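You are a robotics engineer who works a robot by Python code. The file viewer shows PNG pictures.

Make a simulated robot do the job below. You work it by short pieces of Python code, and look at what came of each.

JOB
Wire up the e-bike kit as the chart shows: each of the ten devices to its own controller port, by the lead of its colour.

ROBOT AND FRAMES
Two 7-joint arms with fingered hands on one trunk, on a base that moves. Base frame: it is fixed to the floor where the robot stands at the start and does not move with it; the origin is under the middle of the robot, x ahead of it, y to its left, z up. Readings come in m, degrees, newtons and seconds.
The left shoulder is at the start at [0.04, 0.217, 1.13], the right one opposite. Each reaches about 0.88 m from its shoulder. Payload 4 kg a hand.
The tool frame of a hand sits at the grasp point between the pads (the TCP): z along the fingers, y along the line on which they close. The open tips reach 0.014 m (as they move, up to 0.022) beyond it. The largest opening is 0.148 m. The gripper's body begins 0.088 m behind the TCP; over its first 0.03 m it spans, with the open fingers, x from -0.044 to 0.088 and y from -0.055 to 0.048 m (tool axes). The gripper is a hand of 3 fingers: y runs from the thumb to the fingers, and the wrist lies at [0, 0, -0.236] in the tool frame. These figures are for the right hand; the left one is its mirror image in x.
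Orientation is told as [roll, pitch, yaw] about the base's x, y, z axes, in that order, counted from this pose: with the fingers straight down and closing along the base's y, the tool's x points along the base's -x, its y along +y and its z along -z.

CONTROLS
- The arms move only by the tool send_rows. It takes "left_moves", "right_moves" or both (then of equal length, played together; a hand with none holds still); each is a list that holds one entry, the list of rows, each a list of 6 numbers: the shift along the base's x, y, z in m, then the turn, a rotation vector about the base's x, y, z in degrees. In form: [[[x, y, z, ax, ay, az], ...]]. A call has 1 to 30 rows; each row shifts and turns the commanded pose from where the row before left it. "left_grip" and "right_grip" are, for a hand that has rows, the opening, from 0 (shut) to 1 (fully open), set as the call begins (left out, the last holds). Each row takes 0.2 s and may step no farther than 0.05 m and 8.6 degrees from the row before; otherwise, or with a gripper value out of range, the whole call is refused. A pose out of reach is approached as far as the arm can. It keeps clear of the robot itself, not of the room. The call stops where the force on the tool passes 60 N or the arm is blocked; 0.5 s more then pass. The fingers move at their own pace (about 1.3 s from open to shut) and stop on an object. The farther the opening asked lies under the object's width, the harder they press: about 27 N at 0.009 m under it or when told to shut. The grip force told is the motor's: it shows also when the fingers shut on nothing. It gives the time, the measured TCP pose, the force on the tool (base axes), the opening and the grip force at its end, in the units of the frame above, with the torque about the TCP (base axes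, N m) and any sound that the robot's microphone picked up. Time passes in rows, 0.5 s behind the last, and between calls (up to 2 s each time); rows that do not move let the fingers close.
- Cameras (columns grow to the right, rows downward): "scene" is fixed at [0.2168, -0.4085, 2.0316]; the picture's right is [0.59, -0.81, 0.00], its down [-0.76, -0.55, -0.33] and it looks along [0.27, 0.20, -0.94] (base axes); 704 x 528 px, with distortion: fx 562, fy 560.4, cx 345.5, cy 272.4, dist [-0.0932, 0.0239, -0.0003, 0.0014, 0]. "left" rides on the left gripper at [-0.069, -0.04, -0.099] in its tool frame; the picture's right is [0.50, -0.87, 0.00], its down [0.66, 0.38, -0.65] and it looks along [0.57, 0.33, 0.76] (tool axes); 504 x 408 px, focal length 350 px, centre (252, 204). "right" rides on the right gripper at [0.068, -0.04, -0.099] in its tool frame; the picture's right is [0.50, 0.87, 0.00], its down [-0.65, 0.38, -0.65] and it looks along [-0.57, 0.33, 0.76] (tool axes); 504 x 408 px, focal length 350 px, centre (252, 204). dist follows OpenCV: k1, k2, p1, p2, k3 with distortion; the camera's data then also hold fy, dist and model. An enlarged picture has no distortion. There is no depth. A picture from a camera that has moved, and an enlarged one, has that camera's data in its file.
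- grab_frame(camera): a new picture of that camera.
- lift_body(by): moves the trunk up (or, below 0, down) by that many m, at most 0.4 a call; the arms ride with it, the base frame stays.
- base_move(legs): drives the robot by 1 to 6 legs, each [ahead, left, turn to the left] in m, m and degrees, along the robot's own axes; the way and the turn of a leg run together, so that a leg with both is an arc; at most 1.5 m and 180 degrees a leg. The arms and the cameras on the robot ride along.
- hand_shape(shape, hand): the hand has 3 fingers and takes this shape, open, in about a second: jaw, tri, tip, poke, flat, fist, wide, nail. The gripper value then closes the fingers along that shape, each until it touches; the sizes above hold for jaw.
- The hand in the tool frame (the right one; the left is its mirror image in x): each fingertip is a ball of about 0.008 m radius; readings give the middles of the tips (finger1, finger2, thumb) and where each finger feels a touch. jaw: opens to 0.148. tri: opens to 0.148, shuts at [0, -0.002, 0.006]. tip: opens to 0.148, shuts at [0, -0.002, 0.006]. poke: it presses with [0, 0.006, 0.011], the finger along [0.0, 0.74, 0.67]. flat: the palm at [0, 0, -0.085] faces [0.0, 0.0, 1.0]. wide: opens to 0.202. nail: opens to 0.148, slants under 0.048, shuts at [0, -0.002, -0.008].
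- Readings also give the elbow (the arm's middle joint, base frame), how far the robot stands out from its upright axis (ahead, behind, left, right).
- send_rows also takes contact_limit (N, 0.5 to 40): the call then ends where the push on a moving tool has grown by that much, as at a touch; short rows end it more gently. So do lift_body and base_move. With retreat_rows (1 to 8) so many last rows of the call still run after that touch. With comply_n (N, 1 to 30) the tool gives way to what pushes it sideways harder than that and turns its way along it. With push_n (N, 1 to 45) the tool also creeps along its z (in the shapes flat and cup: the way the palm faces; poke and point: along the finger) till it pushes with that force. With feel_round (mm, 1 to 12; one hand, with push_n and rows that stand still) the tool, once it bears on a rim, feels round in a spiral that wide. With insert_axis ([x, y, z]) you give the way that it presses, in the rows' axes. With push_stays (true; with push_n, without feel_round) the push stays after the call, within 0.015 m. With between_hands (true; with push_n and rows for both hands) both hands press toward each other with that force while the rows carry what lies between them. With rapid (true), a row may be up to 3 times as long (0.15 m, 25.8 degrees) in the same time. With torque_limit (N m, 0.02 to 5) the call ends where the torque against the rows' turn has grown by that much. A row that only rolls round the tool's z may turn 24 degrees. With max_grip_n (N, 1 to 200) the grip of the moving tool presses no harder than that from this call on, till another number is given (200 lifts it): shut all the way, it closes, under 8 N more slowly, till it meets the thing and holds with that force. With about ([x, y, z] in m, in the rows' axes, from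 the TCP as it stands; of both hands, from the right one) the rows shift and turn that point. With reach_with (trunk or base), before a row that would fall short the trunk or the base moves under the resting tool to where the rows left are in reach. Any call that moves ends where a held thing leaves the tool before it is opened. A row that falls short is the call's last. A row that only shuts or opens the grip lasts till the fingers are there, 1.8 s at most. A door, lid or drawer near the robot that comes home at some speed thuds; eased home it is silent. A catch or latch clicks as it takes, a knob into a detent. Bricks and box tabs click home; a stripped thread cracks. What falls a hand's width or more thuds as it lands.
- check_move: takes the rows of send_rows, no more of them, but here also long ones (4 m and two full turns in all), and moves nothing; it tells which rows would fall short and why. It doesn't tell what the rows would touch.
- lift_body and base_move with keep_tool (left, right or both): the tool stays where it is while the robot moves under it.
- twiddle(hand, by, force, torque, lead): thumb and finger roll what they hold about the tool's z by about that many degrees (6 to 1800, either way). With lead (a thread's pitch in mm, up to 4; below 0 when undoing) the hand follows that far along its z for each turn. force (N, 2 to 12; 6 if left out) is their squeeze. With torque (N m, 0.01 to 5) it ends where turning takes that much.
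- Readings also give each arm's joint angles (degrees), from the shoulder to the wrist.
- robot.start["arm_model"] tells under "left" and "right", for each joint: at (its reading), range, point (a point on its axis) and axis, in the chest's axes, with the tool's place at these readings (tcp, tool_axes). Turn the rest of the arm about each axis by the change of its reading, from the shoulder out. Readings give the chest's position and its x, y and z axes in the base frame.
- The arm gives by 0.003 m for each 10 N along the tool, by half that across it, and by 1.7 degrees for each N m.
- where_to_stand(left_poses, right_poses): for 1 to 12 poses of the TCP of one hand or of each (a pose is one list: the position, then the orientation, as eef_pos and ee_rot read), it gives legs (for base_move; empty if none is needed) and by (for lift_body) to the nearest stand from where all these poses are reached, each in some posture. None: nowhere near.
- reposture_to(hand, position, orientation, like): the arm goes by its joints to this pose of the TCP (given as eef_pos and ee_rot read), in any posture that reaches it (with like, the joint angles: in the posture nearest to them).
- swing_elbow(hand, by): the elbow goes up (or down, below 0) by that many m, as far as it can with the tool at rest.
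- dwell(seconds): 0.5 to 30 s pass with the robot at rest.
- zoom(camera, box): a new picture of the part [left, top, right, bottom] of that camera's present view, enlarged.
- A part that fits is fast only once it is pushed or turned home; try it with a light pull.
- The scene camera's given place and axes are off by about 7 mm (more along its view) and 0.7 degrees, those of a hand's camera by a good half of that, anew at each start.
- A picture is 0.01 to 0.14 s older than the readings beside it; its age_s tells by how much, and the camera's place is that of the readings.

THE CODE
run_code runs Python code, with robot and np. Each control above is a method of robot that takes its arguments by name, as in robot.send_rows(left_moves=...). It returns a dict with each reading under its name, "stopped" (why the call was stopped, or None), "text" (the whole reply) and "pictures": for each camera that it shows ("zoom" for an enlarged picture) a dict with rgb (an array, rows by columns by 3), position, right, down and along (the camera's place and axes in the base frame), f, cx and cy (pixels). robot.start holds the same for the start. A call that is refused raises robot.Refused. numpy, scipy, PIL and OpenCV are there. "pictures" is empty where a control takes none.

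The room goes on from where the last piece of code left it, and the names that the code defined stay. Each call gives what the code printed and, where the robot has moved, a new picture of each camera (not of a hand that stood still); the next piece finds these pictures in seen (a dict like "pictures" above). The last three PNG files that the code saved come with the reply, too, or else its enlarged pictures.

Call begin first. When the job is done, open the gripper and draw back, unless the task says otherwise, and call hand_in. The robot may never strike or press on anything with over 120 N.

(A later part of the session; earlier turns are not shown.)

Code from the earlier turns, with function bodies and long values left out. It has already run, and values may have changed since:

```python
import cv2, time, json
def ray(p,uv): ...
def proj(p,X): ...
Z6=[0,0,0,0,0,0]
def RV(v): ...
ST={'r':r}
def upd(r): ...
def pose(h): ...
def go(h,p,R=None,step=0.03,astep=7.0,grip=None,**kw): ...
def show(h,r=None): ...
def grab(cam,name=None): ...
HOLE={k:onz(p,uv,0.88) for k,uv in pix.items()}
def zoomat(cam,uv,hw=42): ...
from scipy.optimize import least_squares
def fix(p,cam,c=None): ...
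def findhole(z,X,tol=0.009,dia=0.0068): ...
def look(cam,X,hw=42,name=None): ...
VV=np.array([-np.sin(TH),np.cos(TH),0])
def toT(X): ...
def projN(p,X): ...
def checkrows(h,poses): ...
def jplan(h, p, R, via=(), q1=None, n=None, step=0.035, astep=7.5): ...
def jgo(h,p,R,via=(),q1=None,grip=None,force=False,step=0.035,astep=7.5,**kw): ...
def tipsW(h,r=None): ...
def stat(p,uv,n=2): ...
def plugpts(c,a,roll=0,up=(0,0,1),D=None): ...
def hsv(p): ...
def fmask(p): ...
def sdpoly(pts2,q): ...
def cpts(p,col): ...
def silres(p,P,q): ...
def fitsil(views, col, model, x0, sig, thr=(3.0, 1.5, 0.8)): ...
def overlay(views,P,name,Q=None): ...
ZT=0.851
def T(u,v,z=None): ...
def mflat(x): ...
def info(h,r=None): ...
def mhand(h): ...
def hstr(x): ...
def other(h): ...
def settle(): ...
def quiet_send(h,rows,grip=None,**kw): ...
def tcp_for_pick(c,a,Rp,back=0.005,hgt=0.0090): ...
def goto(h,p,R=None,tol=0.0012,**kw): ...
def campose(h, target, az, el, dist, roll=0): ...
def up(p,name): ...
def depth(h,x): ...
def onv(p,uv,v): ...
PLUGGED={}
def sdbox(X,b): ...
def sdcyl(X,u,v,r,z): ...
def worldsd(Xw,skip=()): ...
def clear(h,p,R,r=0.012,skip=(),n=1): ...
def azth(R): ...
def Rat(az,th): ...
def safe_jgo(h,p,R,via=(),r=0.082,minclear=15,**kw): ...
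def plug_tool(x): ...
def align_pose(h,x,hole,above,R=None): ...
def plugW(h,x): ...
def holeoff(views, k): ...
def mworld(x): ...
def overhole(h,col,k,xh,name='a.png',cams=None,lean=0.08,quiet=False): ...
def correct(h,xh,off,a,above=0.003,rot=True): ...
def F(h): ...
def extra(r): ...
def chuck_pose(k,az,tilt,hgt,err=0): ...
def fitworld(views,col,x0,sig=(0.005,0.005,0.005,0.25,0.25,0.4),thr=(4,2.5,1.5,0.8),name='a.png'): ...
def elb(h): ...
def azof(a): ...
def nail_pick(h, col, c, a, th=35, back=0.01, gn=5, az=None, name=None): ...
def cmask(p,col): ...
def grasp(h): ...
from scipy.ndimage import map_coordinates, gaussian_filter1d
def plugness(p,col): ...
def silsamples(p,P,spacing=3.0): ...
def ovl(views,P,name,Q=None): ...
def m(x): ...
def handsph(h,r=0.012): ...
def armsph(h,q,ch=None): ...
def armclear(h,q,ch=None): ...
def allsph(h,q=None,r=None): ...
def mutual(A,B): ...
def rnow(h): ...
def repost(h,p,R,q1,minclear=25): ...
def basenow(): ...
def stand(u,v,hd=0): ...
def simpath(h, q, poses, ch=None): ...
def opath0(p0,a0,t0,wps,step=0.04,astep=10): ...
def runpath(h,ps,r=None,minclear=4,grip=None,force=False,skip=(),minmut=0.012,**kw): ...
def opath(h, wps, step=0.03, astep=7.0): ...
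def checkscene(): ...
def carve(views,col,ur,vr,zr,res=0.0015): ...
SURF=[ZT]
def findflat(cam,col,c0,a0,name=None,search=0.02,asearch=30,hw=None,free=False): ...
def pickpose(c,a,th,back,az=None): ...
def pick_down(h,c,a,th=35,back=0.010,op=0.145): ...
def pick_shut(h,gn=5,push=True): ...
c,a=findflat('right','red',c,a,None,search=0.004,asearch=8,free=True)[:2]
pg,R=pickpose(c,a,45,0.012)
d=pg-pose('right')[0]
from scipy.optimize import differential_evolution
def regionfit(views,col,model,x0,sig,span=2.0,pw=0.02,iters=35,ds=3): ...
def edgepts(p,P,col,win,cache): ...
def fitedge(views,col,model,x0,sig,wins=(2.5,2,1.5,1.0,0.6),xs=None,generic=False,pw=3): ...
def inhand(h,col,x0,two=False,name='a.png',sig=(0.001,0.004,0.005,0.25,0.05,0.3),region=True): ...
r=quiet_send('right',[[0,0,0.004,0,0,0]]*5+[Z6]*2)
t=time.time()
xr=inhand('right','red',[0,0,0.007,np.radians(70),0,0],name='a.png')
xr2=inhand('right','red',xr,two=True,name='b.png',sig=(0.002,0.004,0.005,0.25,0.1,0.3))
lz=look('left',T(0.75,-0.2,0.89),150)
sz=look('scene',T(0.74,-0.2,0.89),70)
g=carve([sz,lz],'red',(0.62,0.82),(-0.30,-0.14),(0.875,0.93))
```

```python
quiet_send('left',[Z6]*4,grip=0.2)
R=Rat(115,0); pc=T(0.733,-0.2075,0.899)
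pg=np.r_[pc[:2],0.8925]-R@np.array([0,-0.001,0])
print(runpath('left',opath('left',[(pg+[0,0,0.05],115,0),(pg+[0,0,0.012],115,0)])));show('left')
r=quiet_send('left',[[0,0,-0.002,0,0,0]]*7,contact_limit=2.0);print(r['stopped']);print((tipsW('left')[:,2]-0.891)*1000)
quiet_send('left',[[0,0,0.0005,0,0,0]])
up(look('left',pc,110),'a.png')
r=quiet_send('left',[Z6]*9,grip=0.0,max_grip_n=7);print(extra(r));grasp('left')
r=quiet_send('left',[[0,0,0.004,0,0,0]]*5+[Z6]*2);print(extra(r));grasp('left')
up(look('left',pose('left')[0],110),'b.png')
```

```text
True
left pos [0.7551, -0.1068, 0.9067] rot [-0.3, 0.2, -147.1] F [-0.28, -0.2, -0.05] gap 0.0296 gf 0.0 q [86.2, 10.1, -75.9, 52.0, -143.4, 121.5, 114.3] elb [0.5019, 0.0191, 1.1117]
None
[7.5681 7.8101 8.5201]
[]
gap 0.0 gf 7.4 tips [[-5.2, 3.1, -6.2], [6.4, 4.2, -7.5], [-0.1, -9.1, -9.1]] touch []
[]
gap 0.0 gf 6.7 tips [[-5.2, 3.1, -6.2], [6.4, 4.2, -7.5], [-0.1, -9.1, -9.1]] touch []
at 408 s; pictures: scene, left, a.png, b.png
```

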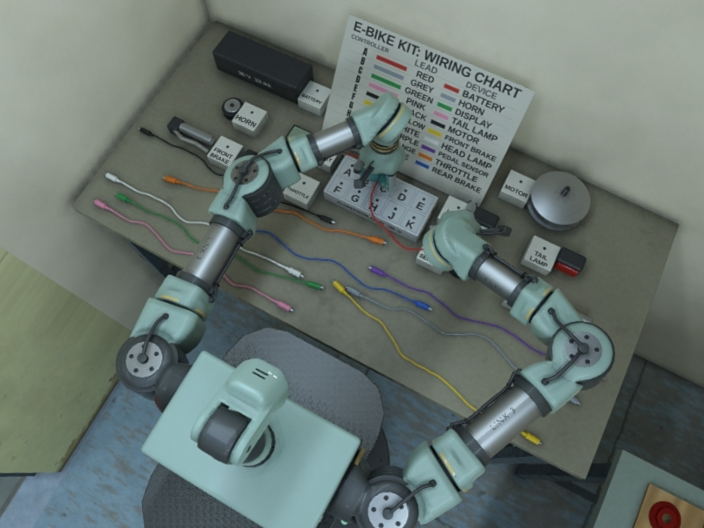

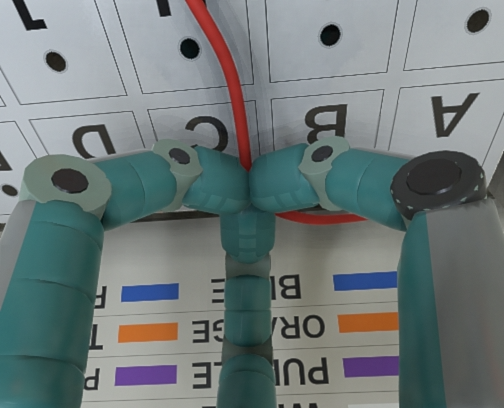

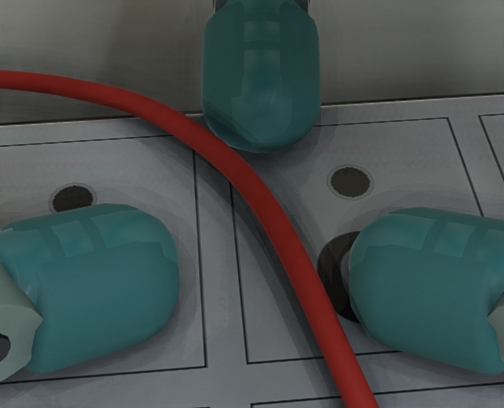

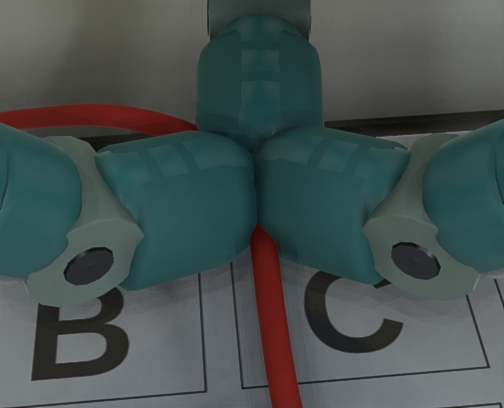

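```python
r=quiet_send('left',[[0,0,0.006,0,0,0]]*5+[Z6]*2);print(extra(r));grasp('left')
up(look('right',T(0.73,-0.2,0.92),100),'a.png')
```

```text
[]
gap 0.0 gf 7.0 tips [[-5.2, 3.1, -6.2], [6.4, 4.2, -7.5], [-0.1, -9.1, -9.1]] touch []
at 410 s; pictures: scene, left, a.png
```

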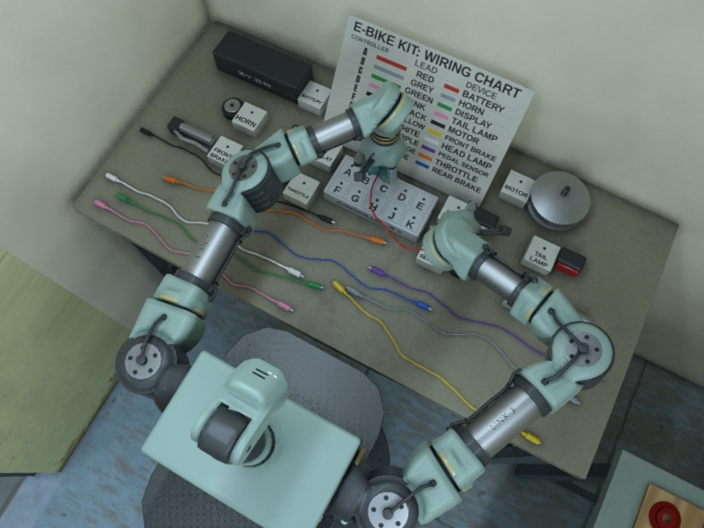

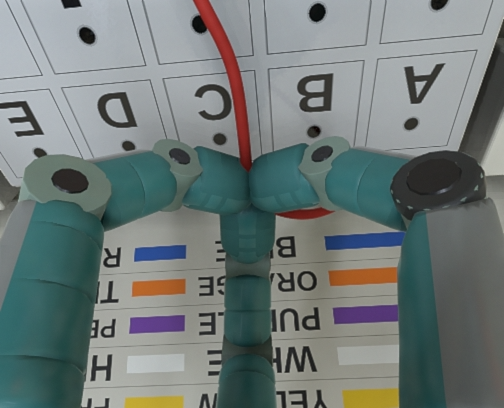

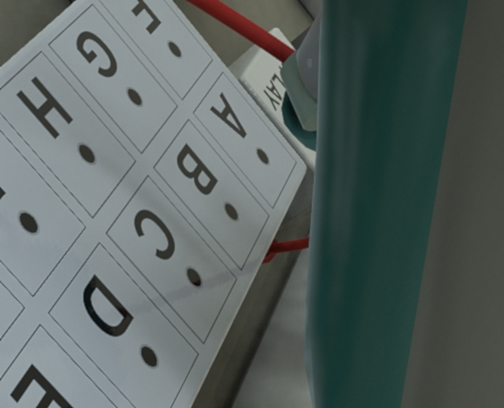

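```python
print(runpath('right',opath('right',[(T(0.66,-0.44,0.98),0,30)])));grasp('right')
p0,Ra=pose('left'); Rt=RV(-VV*22)@Ra
ps=[(p0+(T(0.74,-0.195,1.09)-p0)*s,RV(-VV*22*s)@Ra) for s in np.linspace(0,1,14)[1:]]
print(runpath('left',ps,contact_limit=3));show('left')
upd(robot.dwell(seconds=1))
up(grab('right'),'a.png')
```

```text
True
gap 0.0074 gf 10.9 tips [[11.5, 5.6, -8.9], [-12.3, 5.1, -8.2], [0.2, -9.5, -9.2]] touch [[4.8, 5.3, -2.4], [-6.4, 5.2, -1.6], [-1.2, -3.7, -2.4]]
True
left pos [0.7601, -0.0905, 1.0924] rot [9.3, 19.8, -145.5] F [0.12, 0.39, -0.23] gap 0.0 gf 7.4 q [102.6, 18.7, -75.7, 72.6, -144.2, 121.6, 125.4] elb [0.4771, 0.0705, 1.2097]
at 420 s; pictures: scene, right, left, a.png
```

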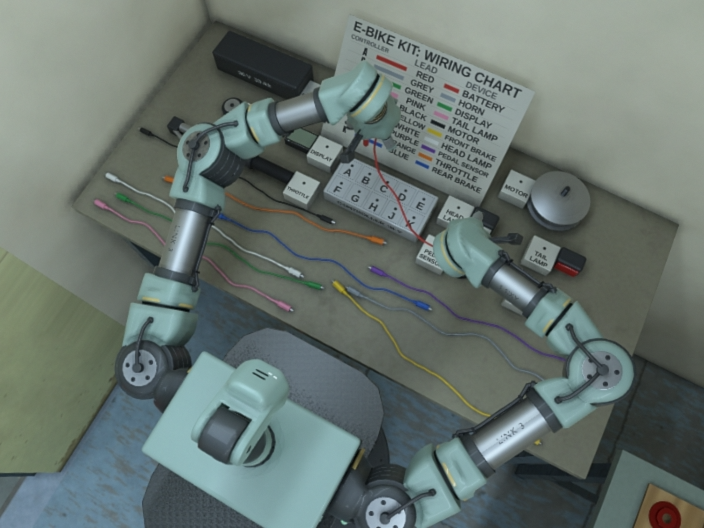

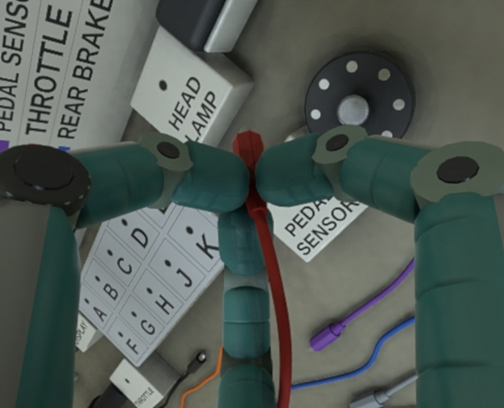

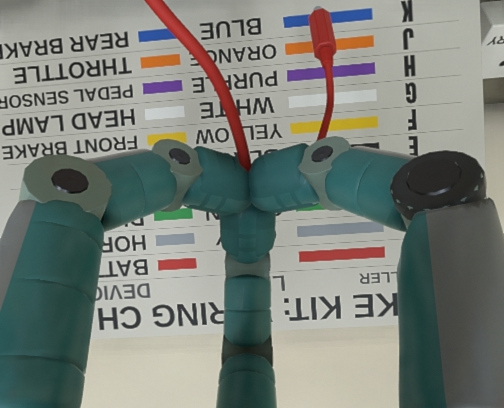

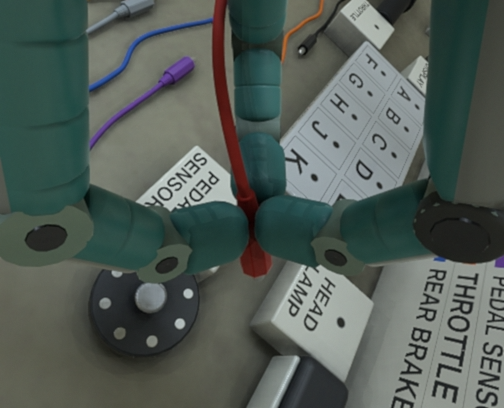

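```python
print(runpath('right',opath('right',[(T(0.67,-0.37,0.98),0,25)])));grasp('right')
p0,Ra=pose('left')
ps=[(p0+(T(0.62,-0.17,1.08)-p0)*s,RV(VV*22*s)@Ra) for s in np.linspace(0,1,9)[1:]]
print(runpath('left',ps))
print(runpath('left',opath('left',[(T(0.57,-0.13,1.06),-20,0)],astep=5)));show('left');grasp('right')
upd(robot.dwell(seconds=2))
```

```text
True
gap 0.0063 gf 10.6 tips [[10.3, 4.7, -8.2], [-12.3, 5.1, -8.2], [0.2, -9.5, -9.2]] touch [[5.0, 5.5, -1.3], [-5.9, 4.7, -1.1], [-1.1, -3.9, -1.3]]
True
True
left pos [0.5828, -0.0502, 1.0617] rot [0.2, 0.0, 78.2] F [-0.03, -0.14, 0.13] gap 0.0 gf 7.1 q [114.1, 36.0, -93.2, 99.5, -110.2, 120.6, 4.0] elb [0.4043, 0.16, 1.2542]
gap 0.0062 gf 11.3 tips [[10.3, 4.7, -8.2], [-12.3, 5.1, -8.2], [0.2, -9.5, -9.2]] touch [[4.4, 4.8, -0.5], [-5.5, 5.1, -1.3], [-0.9, -4.2, -0.9]]
at 434 s; pictures: scene, right, left
```

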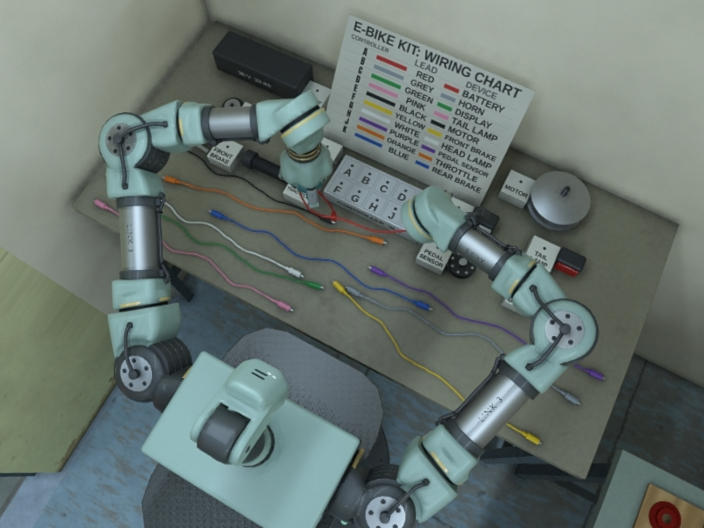

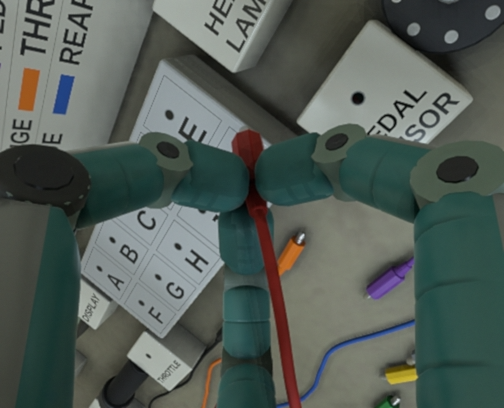

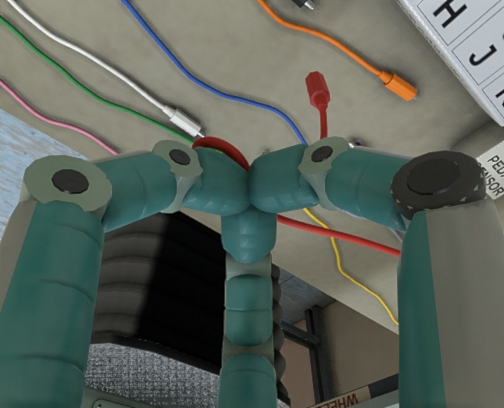

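```python
print(runpath('right',opath('right',[(T(0.68,-0.31,0.975),0,20)])));grasp('right')
pl=fix(grab('left'),'left');sn=fix(grab('scene'),'scene')
g=carve([pl,look('scene',T(0.58,-0.2,0.95),70)],'red',(0.53,0.66),(-0.27,-0.15),(0.88,1.0),0.002)
k=g[:,2]<g[:,2].min()+0.015; low=g[k].mean(0);print(low,g[k].std(0))
```

```text
True
gap 0.0057 gf 11.1 tips [[10.3, 4.7, -8.2], [-12.3, 5.1, -8.2], [0.2, -9.5, -9.2]] touch [[5.8, 4.6, -0.7], [-5.7, 5.1, -1.4], [-1.1, -3.5, -1.0]]
[ 0.5824 -0.1804  0.9116] [0.0019 0.0052 0.0038]
at 439 s; pictures: scene, right, 997_zoom.png
```

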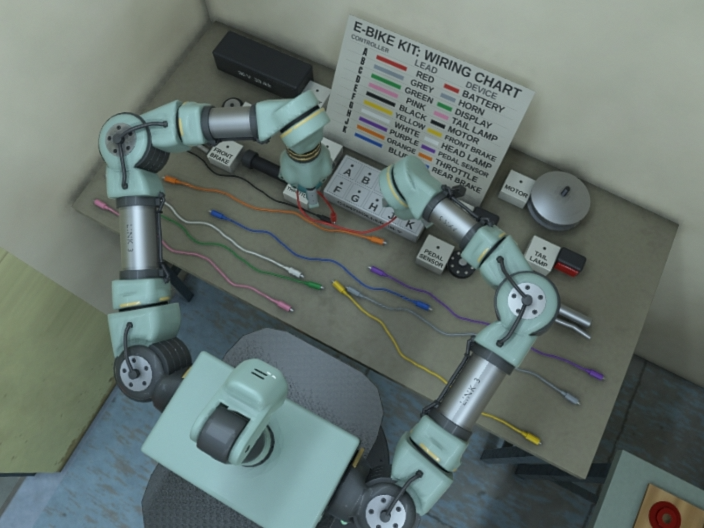

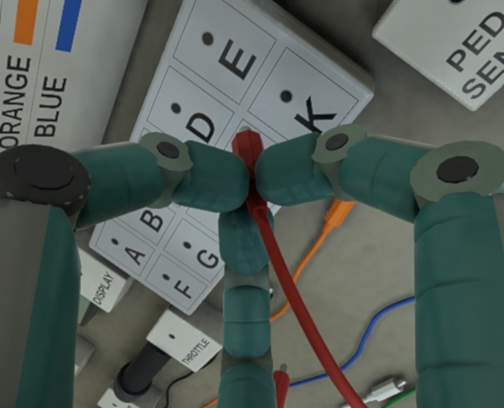

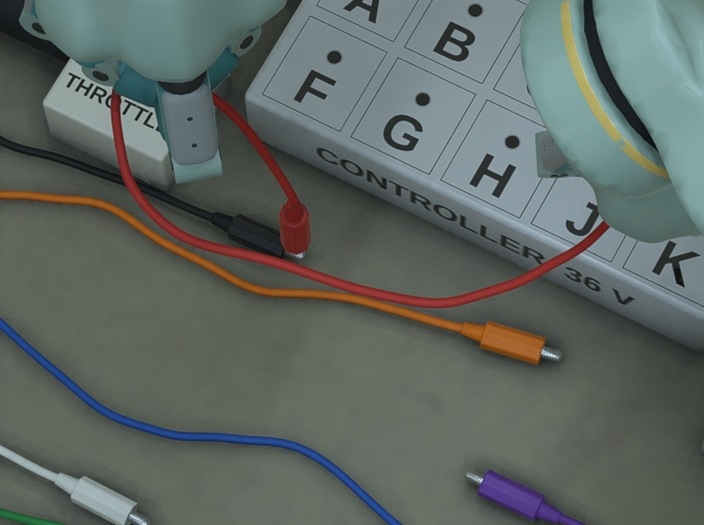

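```python
szz=look('scene',T(0.60,-0.2,0.98),80)
g=carve([pl,szz],'red',(0.46,0.70),(-0.33,-0.05),(0.89,1.09),0.002)
for v in np.arange(-0.06,-0.33,-0.015):
    k=np.abs(g[:,1]-v)<0.0011
    if k.any():
        gg=g[k]; gg=gg[np.argsort(gg[:,2])]; sp=np.split(gg,np.where(np.diff(gg[:,2])>0.006)[0]+1)
        print(round(v,3),[s.mean(0)[[0,2]].round(3).tolist() for s in sp])
xr2=inhand('right','red',xr,name='a.png');depth('right',xr2)
```

```text
-0.105 [[0.561, 1.048]]
-0.12 [[0.545, 1.012]]
-0.135 [[0.542, 0.998]]
-0.15 [[0.583, 0.993], [0.567, 1.077]]
-0.165 [[0.587, 0.963], [0.564, 1.069]]
-0.18 [[0.578, 0.945], [0.533, 1.033], [0.559, 1.059]]
-0.195 [[0.57, 0.945], [0.545, 1.04]]
-0.21 [[0.54, 1.029]]
-0.225 [[0.543, 1.026]]
-0.24 [[0.548, 1.025]]
-0.255 [[0.554, 1.023]]
c(mm) [-0.9  1.1 11.4] th 80.3 side 3.7 roll 1 err 0.09 [37] good 42
tips rel plug: axial -19.9, off-axis -0.5 touch [array([-13.2,  -2.1]), array([-12.9,  -2. ])]
at 441 s; pictures: scene, a.png
```

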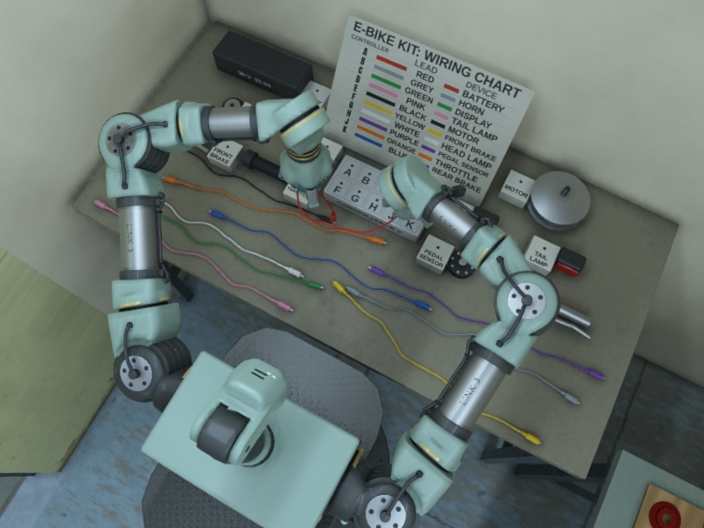

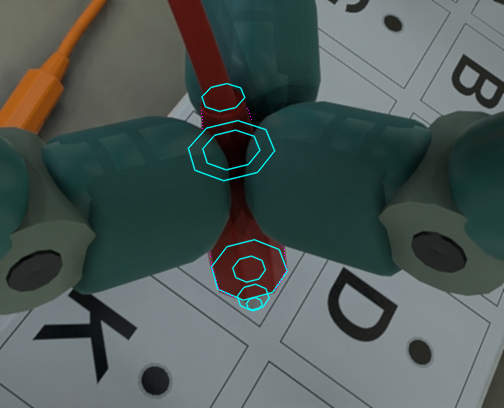

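```python
r=quiet_send('right',[Z6]*3,grip=0.0,max_grip_n=5);grasp('right')
print(runpath('right',opath('right',[(T(0.668,-0.32,0.935),0,0)],step=0.015,astep=4)));grasp('right')
r=quiet_send('right',[[0,0,-0.001,0,0,0]]*16,contact_limit=2.0);print(extra(r));settle();z0=pose('right')[0][2];print(z0,F('right'))
for i in range(8):
    r=quiet_send('right',[[0,0,-0.001,0,0,0]]+[Z6]*2); print(i,round((pose('right')[0][2]-z0)*1000,1),F('right').round(1),extra(r),end=' ');grasp('right')
    if F('right')[2]>14 or r['stopped']: break
xr2=inhand('right','red',xr,name='a.png');depth('right',xr2)
```

```text
gap 0.0056 gf 5.4 tips [[10.3, 4.7, -8.2], [-12.0, 5.1, -7.0], [-0.2, -9.2, -8.4]] touch [[4.9, 4.6, -1.2], [-6.2, 5.1, 0.0], [-1.7, -4.2, -1.1]]
True
gap 0.0055 gf 4.7 tips [[11.3, 5.4, -8.5], [-12.0, 5.1, -7.0], [-0.2, -9.2, -8.4]] touch [[4.6, 5.0, -1.2], [-5.7, 5.4, 0.3], [-0.5, -4.3, -1.0]]
["stopped in row 15 (right hand): the force on the tool changed by as much as was asked; the commanded pose now lies on the row's line, as far along as the tool got"]
0.925 [-0.0566  0.0282  1.15  ]
0 -0.1 [ 0.2 -0.1  2.7] [] gap 0.0063 gf 5.2 tips [[11.2, 4.6, -7.5], [-12.4, 5.4, -8.4], [0.6, -9.4, -8.7]] touch [[5.6, 5.2, -0.9], [-6.1, 5.2, -1.3], [-0.7, -4.0, -0.4]]
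1 -0.2 [-1.1  0.1  4.7] [] gap 0.0063 gf 5.0 tips [[11.2, 4.6, -7.5], [-12.4, 5.4, -8.4], [0.6, -9.4, -8.7]] touch [[5.4, 4.6, -0.9], [-5.5, 5.8, -1.2], [-1.2, -3.8, -0.8]]
2 -0.4 [-0.8  0.2  4.8] [] gap 0.0064 gf 4.4 tips [[11.2, 4.6, -7.5], [-12.4, 5.4, -8.4], [0.6, -9.4, -8.7]] touch [[5.0, 4.4, -1.8], [-5.9, 5.3, -1.1], [-0.9, -3.6, -0.9]]
3 -0.6 [-0.7  0.5  6.4] [] gap 0.0069 gf 5.4 tips [[11.2, 4.6, -7.5], [-12.4, 5.4, -8.4], [0.6, -9.4, -8.7]] touch [[6.2, 5.3, -2.4], [-6.3, 4.3, -1.1], [-1.1, -4.3, -1.1]]
4 -2.2 [-0.8  1.2  7.7] [] gap 0.0072 gf 5.1 tips [[10.9, 4.2, -9.1], [-12.4, 5.4, -8.4], [0.6, -9.4, -8.7]] touch [[5.9, 5.0, -1.6], [-5.9, 4.1, -2.0], [-1.0, -3.4, -2.9]]
5 -2.9 [-1.1 -0.1  8.6] [] gap 0.007 gf 4.8 tips [[10.9, 4.2, -9.1], [-12.4, 5.4, -8.4], [0.6, -9.4, -8.7]] touch [[6.5, 4.3, -2.9], [-6.8, 4.0, -1.9], [-1.2, -4.2, -2.1]]
6 -3.0 [-1.  -0.1 10.4] [] gap 0.007 gf 4.4 tips [[10.9, 4.2, -9.1], [-12.4, 5.4, -8.4], [0.6, -9.4, -8.7]] touch [[4.9, 5.2, -3.3], [-7.0, 3.8, -1.4], [-0.8, -3.1, -1.2]]
7 -3.2 [-2.1  0.7 12. ] [] gap 0.0073 gf 5.0 tips [[10.9, 4.2, -9.1], [-12.4, 5.4, -8.4], [0.6, -9.4, -8.7]] touch [[5.1, 4.8, -2.6], [-7.0, 4.0, -1.9], [-1.2, -3.9, -1.7]]
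c(mm) [-0.6 -1.5  7.7] th 80.1 side 3.9 roll -2 err 0.06 [37] good 41
tips rel plug: axial -17.3, off-axis -3.4 touch [array([-11.2,  -4.5]), array([-10.1,  -3.6])]
at 455 s; pictures: scene, right, a.png
```

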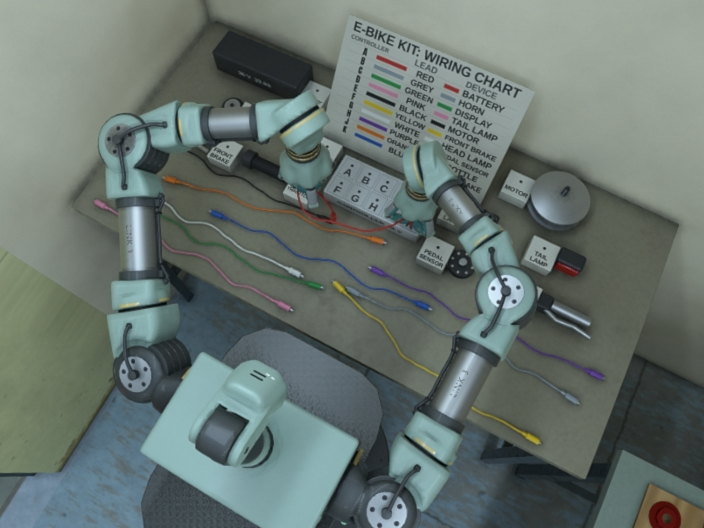

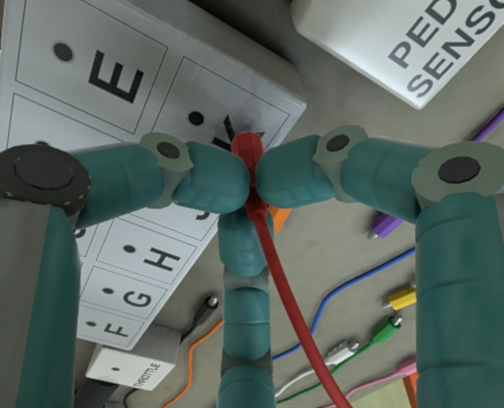

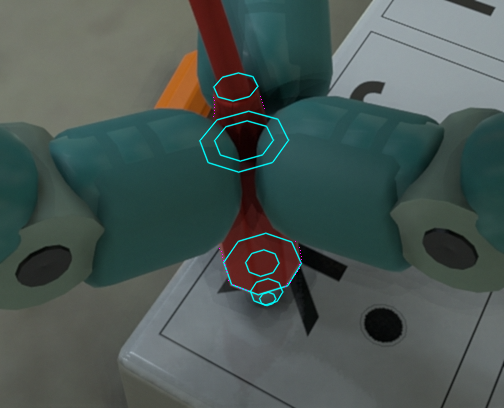

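```python
r=quiet_send('right',[Z6]*4,grip=0.0,max_grip_n=2);print(F('right').round(1),end=' ');grasp('right')
for i in range(5):
    r=quiet_send('right',[[0,0,-0.001,0,0,0]]+[Z6]*2); print(i,round((pose('right')[0][2]-z0)*1000,1),F('right').round(1),extra(r),end=' ');grasp('right')
    if F('right')[2]>16 or r['stopped'] or pose('right')[0][2]<z0-0.0075: break
r=quiet_send('right',[Z6]*4,grip=0.0,max_grip_n=8);print(F('right').round(1),end=' ');grasp('right')
r=quiet_send('right',[[0,0,0.003,0,0,0]]*6+[Z6]*2);print(extra(r));grasp('right')
xr=inhand('right','red',[0,-0.001,0.004,np.radians(80),0,0],name='a.png');depth('right',xr)
```

```text
[-1.8  0.6 11.7] gap 0.0078 gf 2.3 tips [[11.3, 5.5, -9.9], [-12.4, 5.4, -8.4], [0.6, -9.4, -8.7]] touch [[5.4, 4.2, -4.5], [-7.2, 3.9, -2.8], [-1.3, -3.9, -3.8]]
0 -3.8 [-2.   0.9 13. ] [] gap 0.0079 gf 1.7 tips [[11.3, 5.5, -9.9], [-12.9, 5.9, -10.2], [0.6, -9.4, -8.7]] touch [[5.2, 4.9, -3.5], [-7.1, 3.8, -2.6], [-0.5, -3.4, -4.4]]
1 -4.0 [-2.1  1.1 13.4] [] gap 0.008 gf 2.5 tips [[9.5, 5.8, -8.9], [-12.9, 5.9, -10.2], [0.6, -9.4, -8.7]] touch [[4.4, 5.4, -5.0], [-8.0, 3.4, -3.7], [-1.2, -4.2, -5.0]]
2 -4.8 [-3.1  1.7 14.6] [] gap 0.0084 gf 1.7 tips [[9.5, 5.8, -8.9], [-12.9, 5.9, -10.2], [0.6, -9.4, -8.7]] touch [[5.1, 4.7, -4.9], [-8.3, 4.0, -4.3], [-1.4, -2.6, -5.4]]
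3 -5.7 [-3.1  2.6 14.6] [] gap 0.0085 gf 2.1 tips [[10.8, 6.6, -8.6], [-12.9, 5.9, -10.2], [0.6, -9.4, -8.7]] touch [[4.7, 4.7, -4.4], [-7.7, 4.7, -3.9], [-1.0, -3.0, -4.4]]
4 -13.5 [-1.9  1.4  8.6] [] gap 0.0068 gf 1.6 tips [[12.4, 6.8, -8.1], [-12.8, 5.1, -8.5], [-0.6, -8.1, -9.0]] touch [[5.6, 6.6, -6.5], [-6.3, 5.8, -5.6], [-1.2, -2.9, -2.9]]
[-0.6  0.1  0.9] gap 0.0065 gf 8.1 tips [[12.4, 6.8, -8.1], [-12.4, 3.8, -8.1], [-0.6, -8.1, -9.0]] touch [[5.7, 6.2, -4.4], [-5.6, 6.0, -3.8], [-0.8, -2.4, -2.3]]
[]
gap 0.0056 gf 8.1 tips [[12.4, 6.8, -8.1], [-12.4, 3.8, -8.1], [-0.6, -8.1, -9.0]] touch [[6.1, 5.8, -4.1], [-6.1, 6.0, -4.4], [0.2, -3.1, -2.4]]
c(mm) [-0.2  1.  -2.8] th 70.3 side -0.2 roll -2 err 0.06 [32] good 59
tips rel plug: axial -6.4, off-axis -2.3 touch [array([-2.5, -4.4]), array([-2.9, -4.4])]
at 463 s; pictures: scene, right, a.png
```

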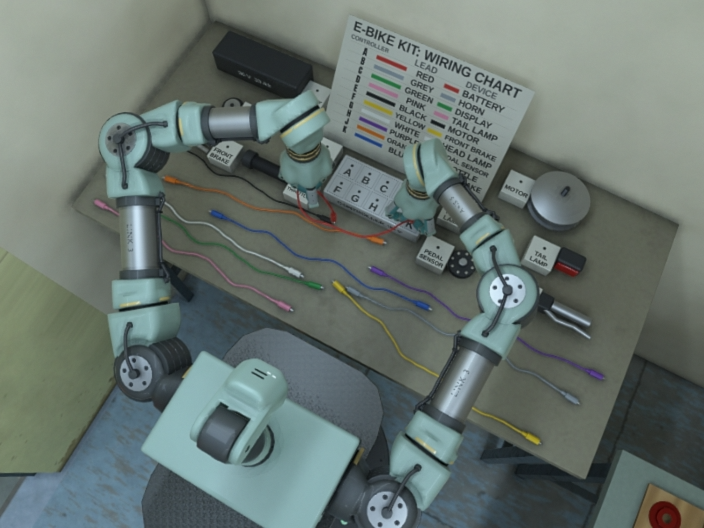

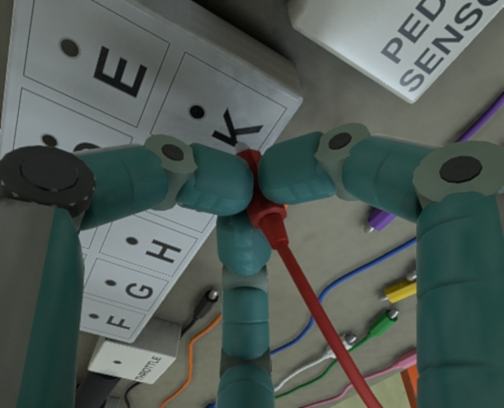

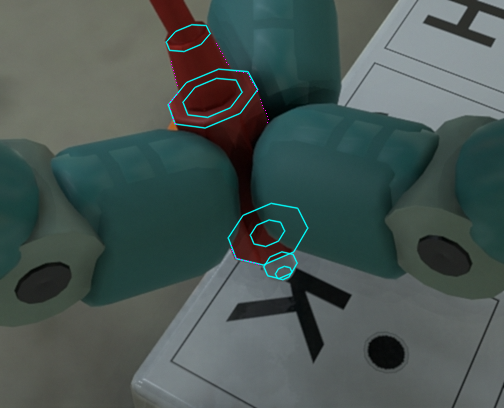

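```python
print(runpath('right',opath('right',[(T(0.66,-0.33,0.97),0,0)])))
print(runpath('left',opath('left',[(T(0.60,-0.11,1.09),45,-5)],astep=5)))
stand(0.092,-0.17)
print(toT(pose('left')[0]),toT(pose('right')[0]));grasp('right');show('left');show('right')
ps=opath('right',[(T(0.66,-0.20,0.98),90,-5),(T(0.735,-0.135,0.95),190,-20)],astep=5)
print(checkrows('right',ps),min(clear('right',p,R)[0] for p,R in ps))
p,R=campose('left',HOLE['A']+[0,0,0.02],-75,42,0.34);print(toT(p),azth(R),checkrows('left',[(p,R)]))
```

```text
True
True
base [ 0.093 -0.164 -0.5  ]
[0.5986 0.0297 1.0881] [ 0.6612 -0.1924  0.9693]
gap 0.005 gf 8.2 tips [[11.1, 6.1, -7.8], [-12.1, 3.8, -8.4], [-0.6, -8.1, -9.0]] touch [[5.5, 5.9, -4.7], [-6.1, 4.8, -3.8], [-1.0, -3.1, -4.1]]
left pos [0.5886, 0.1127, 1.0881] rot [5.1, 0.0, 143.0] F [-0.22, 0.13, 0.2] gap 0.0 gf 6.7 q [113.2, 35.7, -90.6, 86.4, -113.3, 129.4, 52.8] elb [0.3863, 0.2968, 1.253]
right pos [0.6815, -0.0985, 0.9693] rot [0.1, 0.0, 97.8] F [-0.25, 0.13, 0.04] gap 0.005 gf 8.2 q [105.4, 9.4, -102.3, 70.0, -105.3, 104.2, 25.3] elb [0.5347, -0.3393, 1.2154]
(True, 'every row is in reach') (53.0, 'ctrl', 'th_1')
[0.7001 0.0263 1.0483] (np.float64(45.21314014658094), np.float64(-3.134636886637054)) (True, 'every row is in reach')
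at 471 s; pictures: scene, right, left
```

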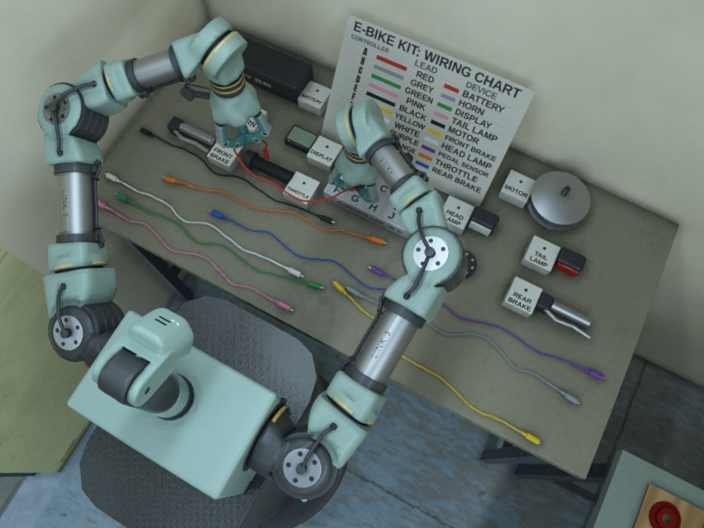

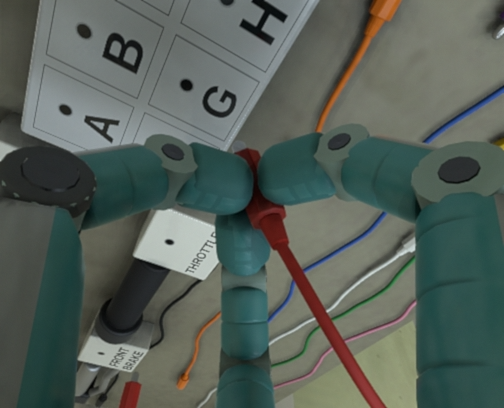

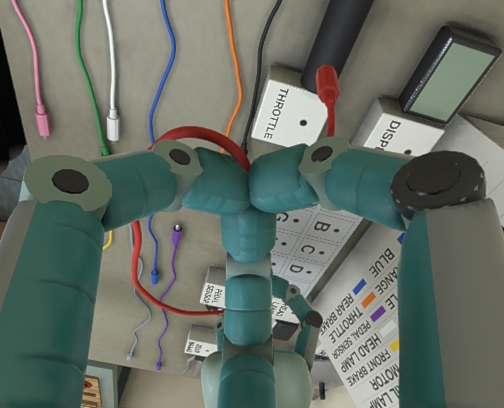

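```python
ps=opath('right',[(T(0.70,-0.17,0.96),-60,-8),(T(0.74,-0.135,0.94),-120,-20)],astep=5)
print(runpath('right',ps));grasp('right');show('right')
xr=inhand('right','red',xr,name='a.png');depth('right',xr)
p,R=align_pose('right',xr,HOLE['A'],0.005);print(toT(p),azth(R),clear('right',p,R,0.012,n=2))
goto('right',p,R)
up(grab('left'),'b.png')
```

```text
True
gap 0.0052 gf 8.1 tips [[11.9, 5.2, -7.8], [-11.9, 4.8, -8.0], [0.1, -7.3, -10.0]] touch [[6.3, 5.6, -4.8], [-5.5, 5.2, -5.4], [-0.5, -1.6, -6.0]]
right pos [0.7506, -0.0305, 0.9409] rot [20.0, 0.0, -21.9] F [0.28, -0.18, -0.22] gap 0.0052 gf 8.1 q [93.1, 7.5, -87.8, 58.7, -111.3, 87.9, 144.6] elb [0.5463, -0.3266, 1.1476]
c(mm) [ 0.1  2.7 -3.4] th 66.3 side -0.6 roll -4 err 0.08 [36] good 52
tips rel plug: axial -5.0, off-axis -0.3 touch [array([-3.4, -1.6]), array([-2.7, -1.7])]
[ 0.7426 -0.1326  0.915 ] (np.float64(240.1183600965006), np.float64(-23.654950454295506)) [(15.8, 'ctrl', 'th_1'), (46.8, 'display', 'f1_0.5')]
at 481 s; pictures: scene, right, a.png, b.png
```

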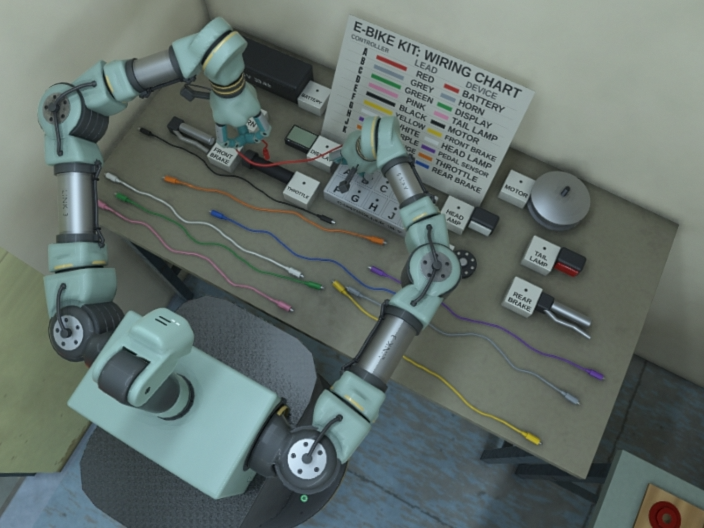

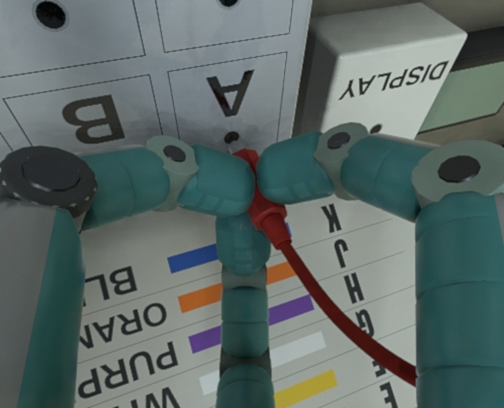

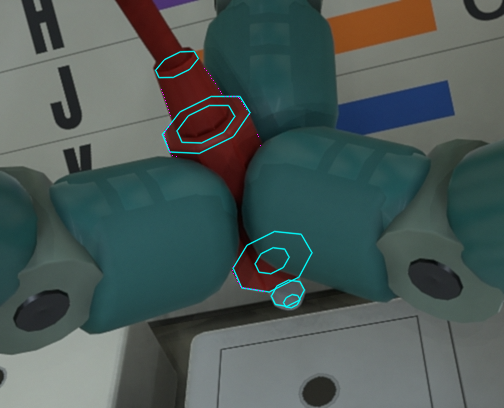

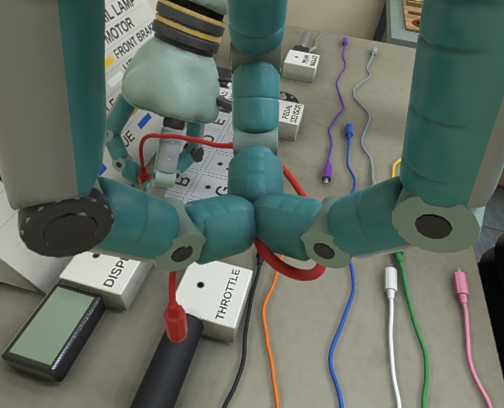

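```python
def localize(h,near=None,maxn=5,verbose=True):
    # true place of the hand minus its reading, from the sockets its camera sees
    p=fix(grab(h),h); fm=cv2.dilate(fmask(p),np.ones((5,5),np.uint8)); cand=[]
    for k,X in HOLE.items():
        if k in PLUGGED: continue
        d=X-p['position']; dep=d@p['along']
        if dep<0.04 or np.linalg.norm(d)>0.35 or -d[2]/np.linalg.norm(d)<0.2: continue
        c=proj(p,X)
        if 8<c[0]<496 and 8<c[1]<400 and not fm[int(c[1]),int(c[0])]: cand.append((np.linalg.norm(d),k,c))
    A=np.eye(3)/0.002**2; b=np.zeros(3); used=[]
    for dist,k,c in sorted(cand,key=lambda t:t[0]):
        z=fix(zoomat(h,c,max(42,0.02*350/dist)),h); f=findhole(z,HOLE[k],0.005)
        if f is None: continue
        o,d=ray(z,f[1]); M=(np.eye(3)-np.outer(d,d))/(0.0001+0.0008*dist)**2; A+=M; b+=M@(HOLE[k]-o); used.append(k)
        if len(used)>=maxn: break
    dlt=np.linalg.solve(A,b); sd=np.sqrt(np.linalg.eigvalsh(np.linalg.inv(A)).max())
    if verbose: print('localize',used,np.round(toT(dlt)*1000,1),'worst sd %.1f'%(sd*1000))
    return dlt,used
def aim(h,col,k,xh,above=0.0025,name='a.png',fit=True):
    if fit: xh=inhand(h,col,xh,name=name,region=False,sig=(0.0008,0.003,0.003,0.12,0.04,0.3))
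    else: settle()
    dlt,used=localize(h); t,aw=plugW(h,xh); off=t+dlt-HOLE[k]
    print('tip-hole',np.round(toT(off)*1000,1),'lean',np.round(np.degrees(toT(aw)[:2]),1))
    correct(h,xh,off,aw,above); return xh,off
xr,off=aim('right','red','A',xr)
xr,off=aim('right','red','A',xr,above=0.001,name='b.png')
settle();z0=pose('right')[0][2]
for i in range(10):
    r=quiet_send('right',[[0,0,-0.0015,0,0,0]]+[Z6]*2); ex=extra(r)
    print(i,round((pose('right')[0][2]-z0)*1000,1),F('right').round(1),ex,end=' ');grasp('right')
    if r['stopped'] or F('right')[2]>7 or ex: break
up(look('right',HOLE['A']+[0,0,0.01],90),'c.png')
```

```text
c(mm) [ 0.2  3.5 -1.9] th 66.7 side -0.4 roll -6 err 0.06 [35] good 54
localize [] [0. 0. 0.] worst sd 2.0
tip-hole [ 1.9 -0.3  3.1] lean [-0.4  0.4]
c(mm) [ 0.2  2.6 -2.1] th 65.8 side 0.2 roll -4 err 0.06 [37] good 70
localize ['G'] [-0.3  1.  -0.3] worst sd 2.0
tip-hole [-1.3  0.1  3. ] lean [-0.6 -0.3]
0 0.0 [-0.1  0.2 -0.4] [] gap 0.0052 gf 8.1 tips [[11.9, 5.2, -7.8], [-11.9, 4.8, -8.0], [0.1, -7.3, -10.0]] touch [[5.7, 5.2, -4.8], [-5.9, 5.0, -4.7], [0.1, -2.5, -6.0]]
1 -0.2 [0.3 0.3 1.2] [] gap 0.0053 gf 7.9 tips [[11.9, 5.2, -7.8], [-11.9, 4.8, -8.0], [0.1, -7.3, -10.0]] touch [[6.7, 4.9, -5.0], [-5.2, 5.2, -3.4], [0.3, -2.4, -6.1]]
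2 -3.1 [0.5 0.2 2.9] [] gap 0.0053 gf 8.4 tips [[11.9, 5.2, -7.8], [-11.9, 4.8, -8.0], [0.1, -7.3, -10.0]] touch [[5.6, 4.7, -5.1], [-6.1, 5.9, -4.3], [-0.4, -2.7, -6.1]]
3 -3.2 [0.8 0.3 4.1] [] gap 0.0052 gf 7.9 tips [[11.9, 5.2, -7.8], [-11.9, 4.8, -8.0], [0.1, -7.3, -10.0]] touch [[6.0, 6.2, -5.7], [-5.9, 4.6, -4.3], [0.3, -1.6, -5.7]]
4 -4.6 [1.4 0.8 5.4] [] gap 0.0052 gf 7.9 tips [[11.9, 5.2, -7.8], [-11.9, 4.8, -8.0], [0.1, -7.3, -10.0]] touch [[6.2, 6.0, -5.0], [-6.1, 5.7, -3.8], [0.3, -2.1, -6.9]]
5 -4.4 [0.3 0.4 5.7] [] gap 0.0053 gf 8.3 tips [[12.0, 5.9, -7.6], [-11.9, 4.8, -8.0], [0.1, -7.3, -10.0]] touch [[6.2, 5.0, -5.4], [-6.6, 6.0, -4.5], [-0.1, -2.7, -6.0]]
6 -6.1 [-0.1 -0.4  7.5] [] gap 0.006 gf 8.1 tips [[12.0, 5.9, -7.6], [-11.9, 4.8, -8.0], [0.1, -7.3, -10.0]] touch [[5.9, 6.5, -4.9], [-6.7, 5.3, -3.6], [-0.1, -2.1, -4.7]]
at 489 s; pictures: scene, right, a.png, b.png, c.png
```

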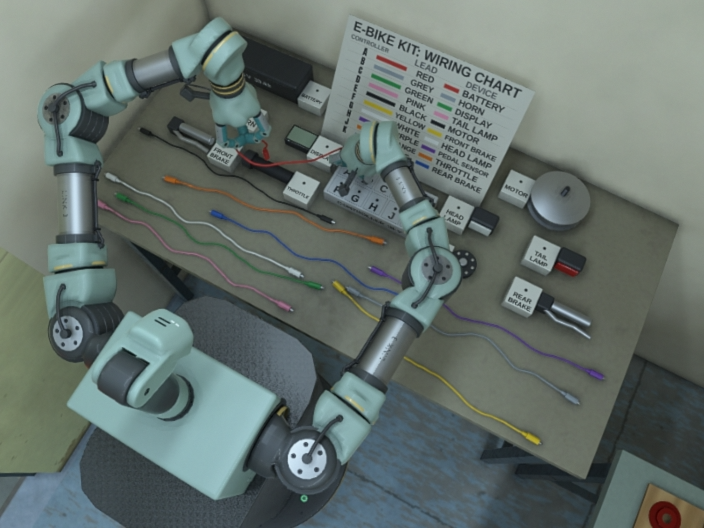

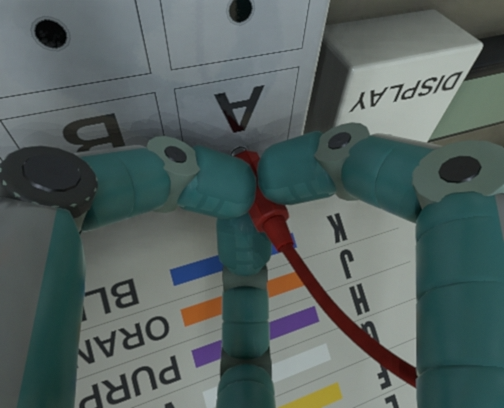

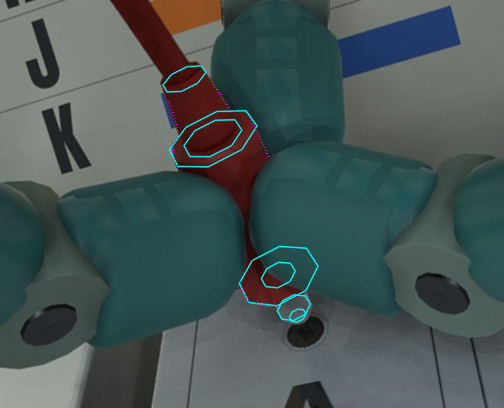

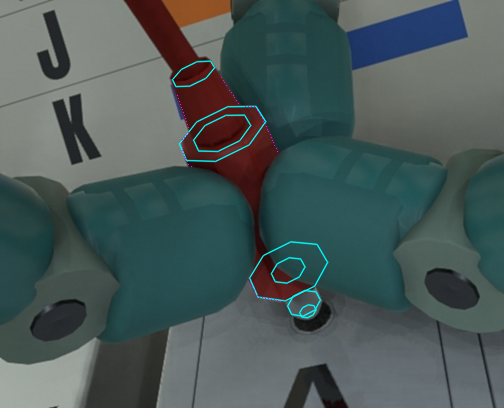

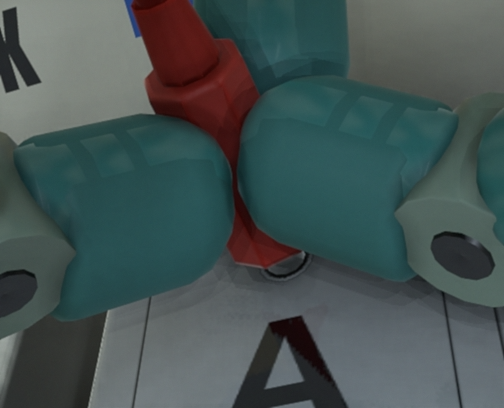

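```python
quiet_send('right',[Z6]*2,grip=0.0,max_grip_n=11)
for i in range(12):
    r=quiet_send('right',[[0,0,-0.001,0,0,0]]+[Z6]*2); ex=extra(r)
    print(i,round((pose('right')[0][2]-z0)*1000,1),F('right').round(1),ex,end=' ');grasp('right')
    if r['stopped'] or F('right')[2]>14 or ex: break
xr2=inhand('right','red',xr,name='a.png',region=False);t,aw=plugW('right',xr2);print(toT(t-HOLE['A'])*1000,toT(aw))
```

```text
0 -5.6 [0.1 0.2 8.6] [] gap 0.0051 gf 10.7 tips [[12.0, 5.9, -7.6], [-11.9, 4.8, -8.0], [0.7, -5.6, -10.3]] touch [[6.0, 6.5, -4.2], [-6.2, 6.2, -3.7], [-0.2, -1.6, -5.5]]
1 -5.7 [0.2 0.6 9.4] [] gap 0.0051 gf 10.7 tips [[12.0, 5.9, -7.6], [-11.9, 4.8, -8.0], [0.7, -5.6, -10.3]] touch [[5.6, 6.2, -4.0], [-6.2, 5.8, -3.1], [0.7, -2.8, -5.5]]
2 -5.0 [-0.5 -0.4 11.3] [] gap 0.0051 gf 11.2 tips [[12.0, 5.9, -7.6], [-11.9, 4.8, -8.0], [0.7, -5.6, -10.3]] touch [[5.8, 6.3, -4.0], [-6.0, 5.9, -2.6], [-0.4, -2.3, -5.2]]
3 -5.3 [-0.3 -0.9 11.5] [] gap 0.0051 gf 10.3 tips [[12.0, 5.9, -7.6], [-11.9, 4.8, -8.0], [0.7, -5.6, -10.3]] touch [[6.0, 5.6, -4.2], [-5.8, 6.8, -2.8], [0.1, -2.2, -4.7]]
4 -5.5 [ 0.  -0.8 11.3] [] gap 0.0051 gf 11.3 tips [[12.0, 5.9, -7.6], [-11.9, 4.8, -8.0], [0.7, -5.6, -10.3]] touch [[5.8, 6.0, -3.6], [-6.7, 6.5, -2.4], [0.0, -1.8, -5.6]]
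5 -10.1 [ 0.4 -0.7  8.7] ['heard: snap'] gap 0.0053 gf 10.6 tips [[12.0, 5.9, -7.6], [-11.9, 4.8, -8.0], [-0.7, -6.5, -9.9]] touch [[6.7, 5.2, -4.2], [-6.9, 6.6, -3.3], [-0.1, -1.9, -4.7]]
c(mm) [ 0.2  4.3 -1.7] th 66.3 side -0.0 roll -8 err 0.07 [32] good 51
[ 0.8113  1.2199 -9.8649] [ 0.0068  0.0075 -0.9999]
at 494 s; pictures: scene, right, a.png
```

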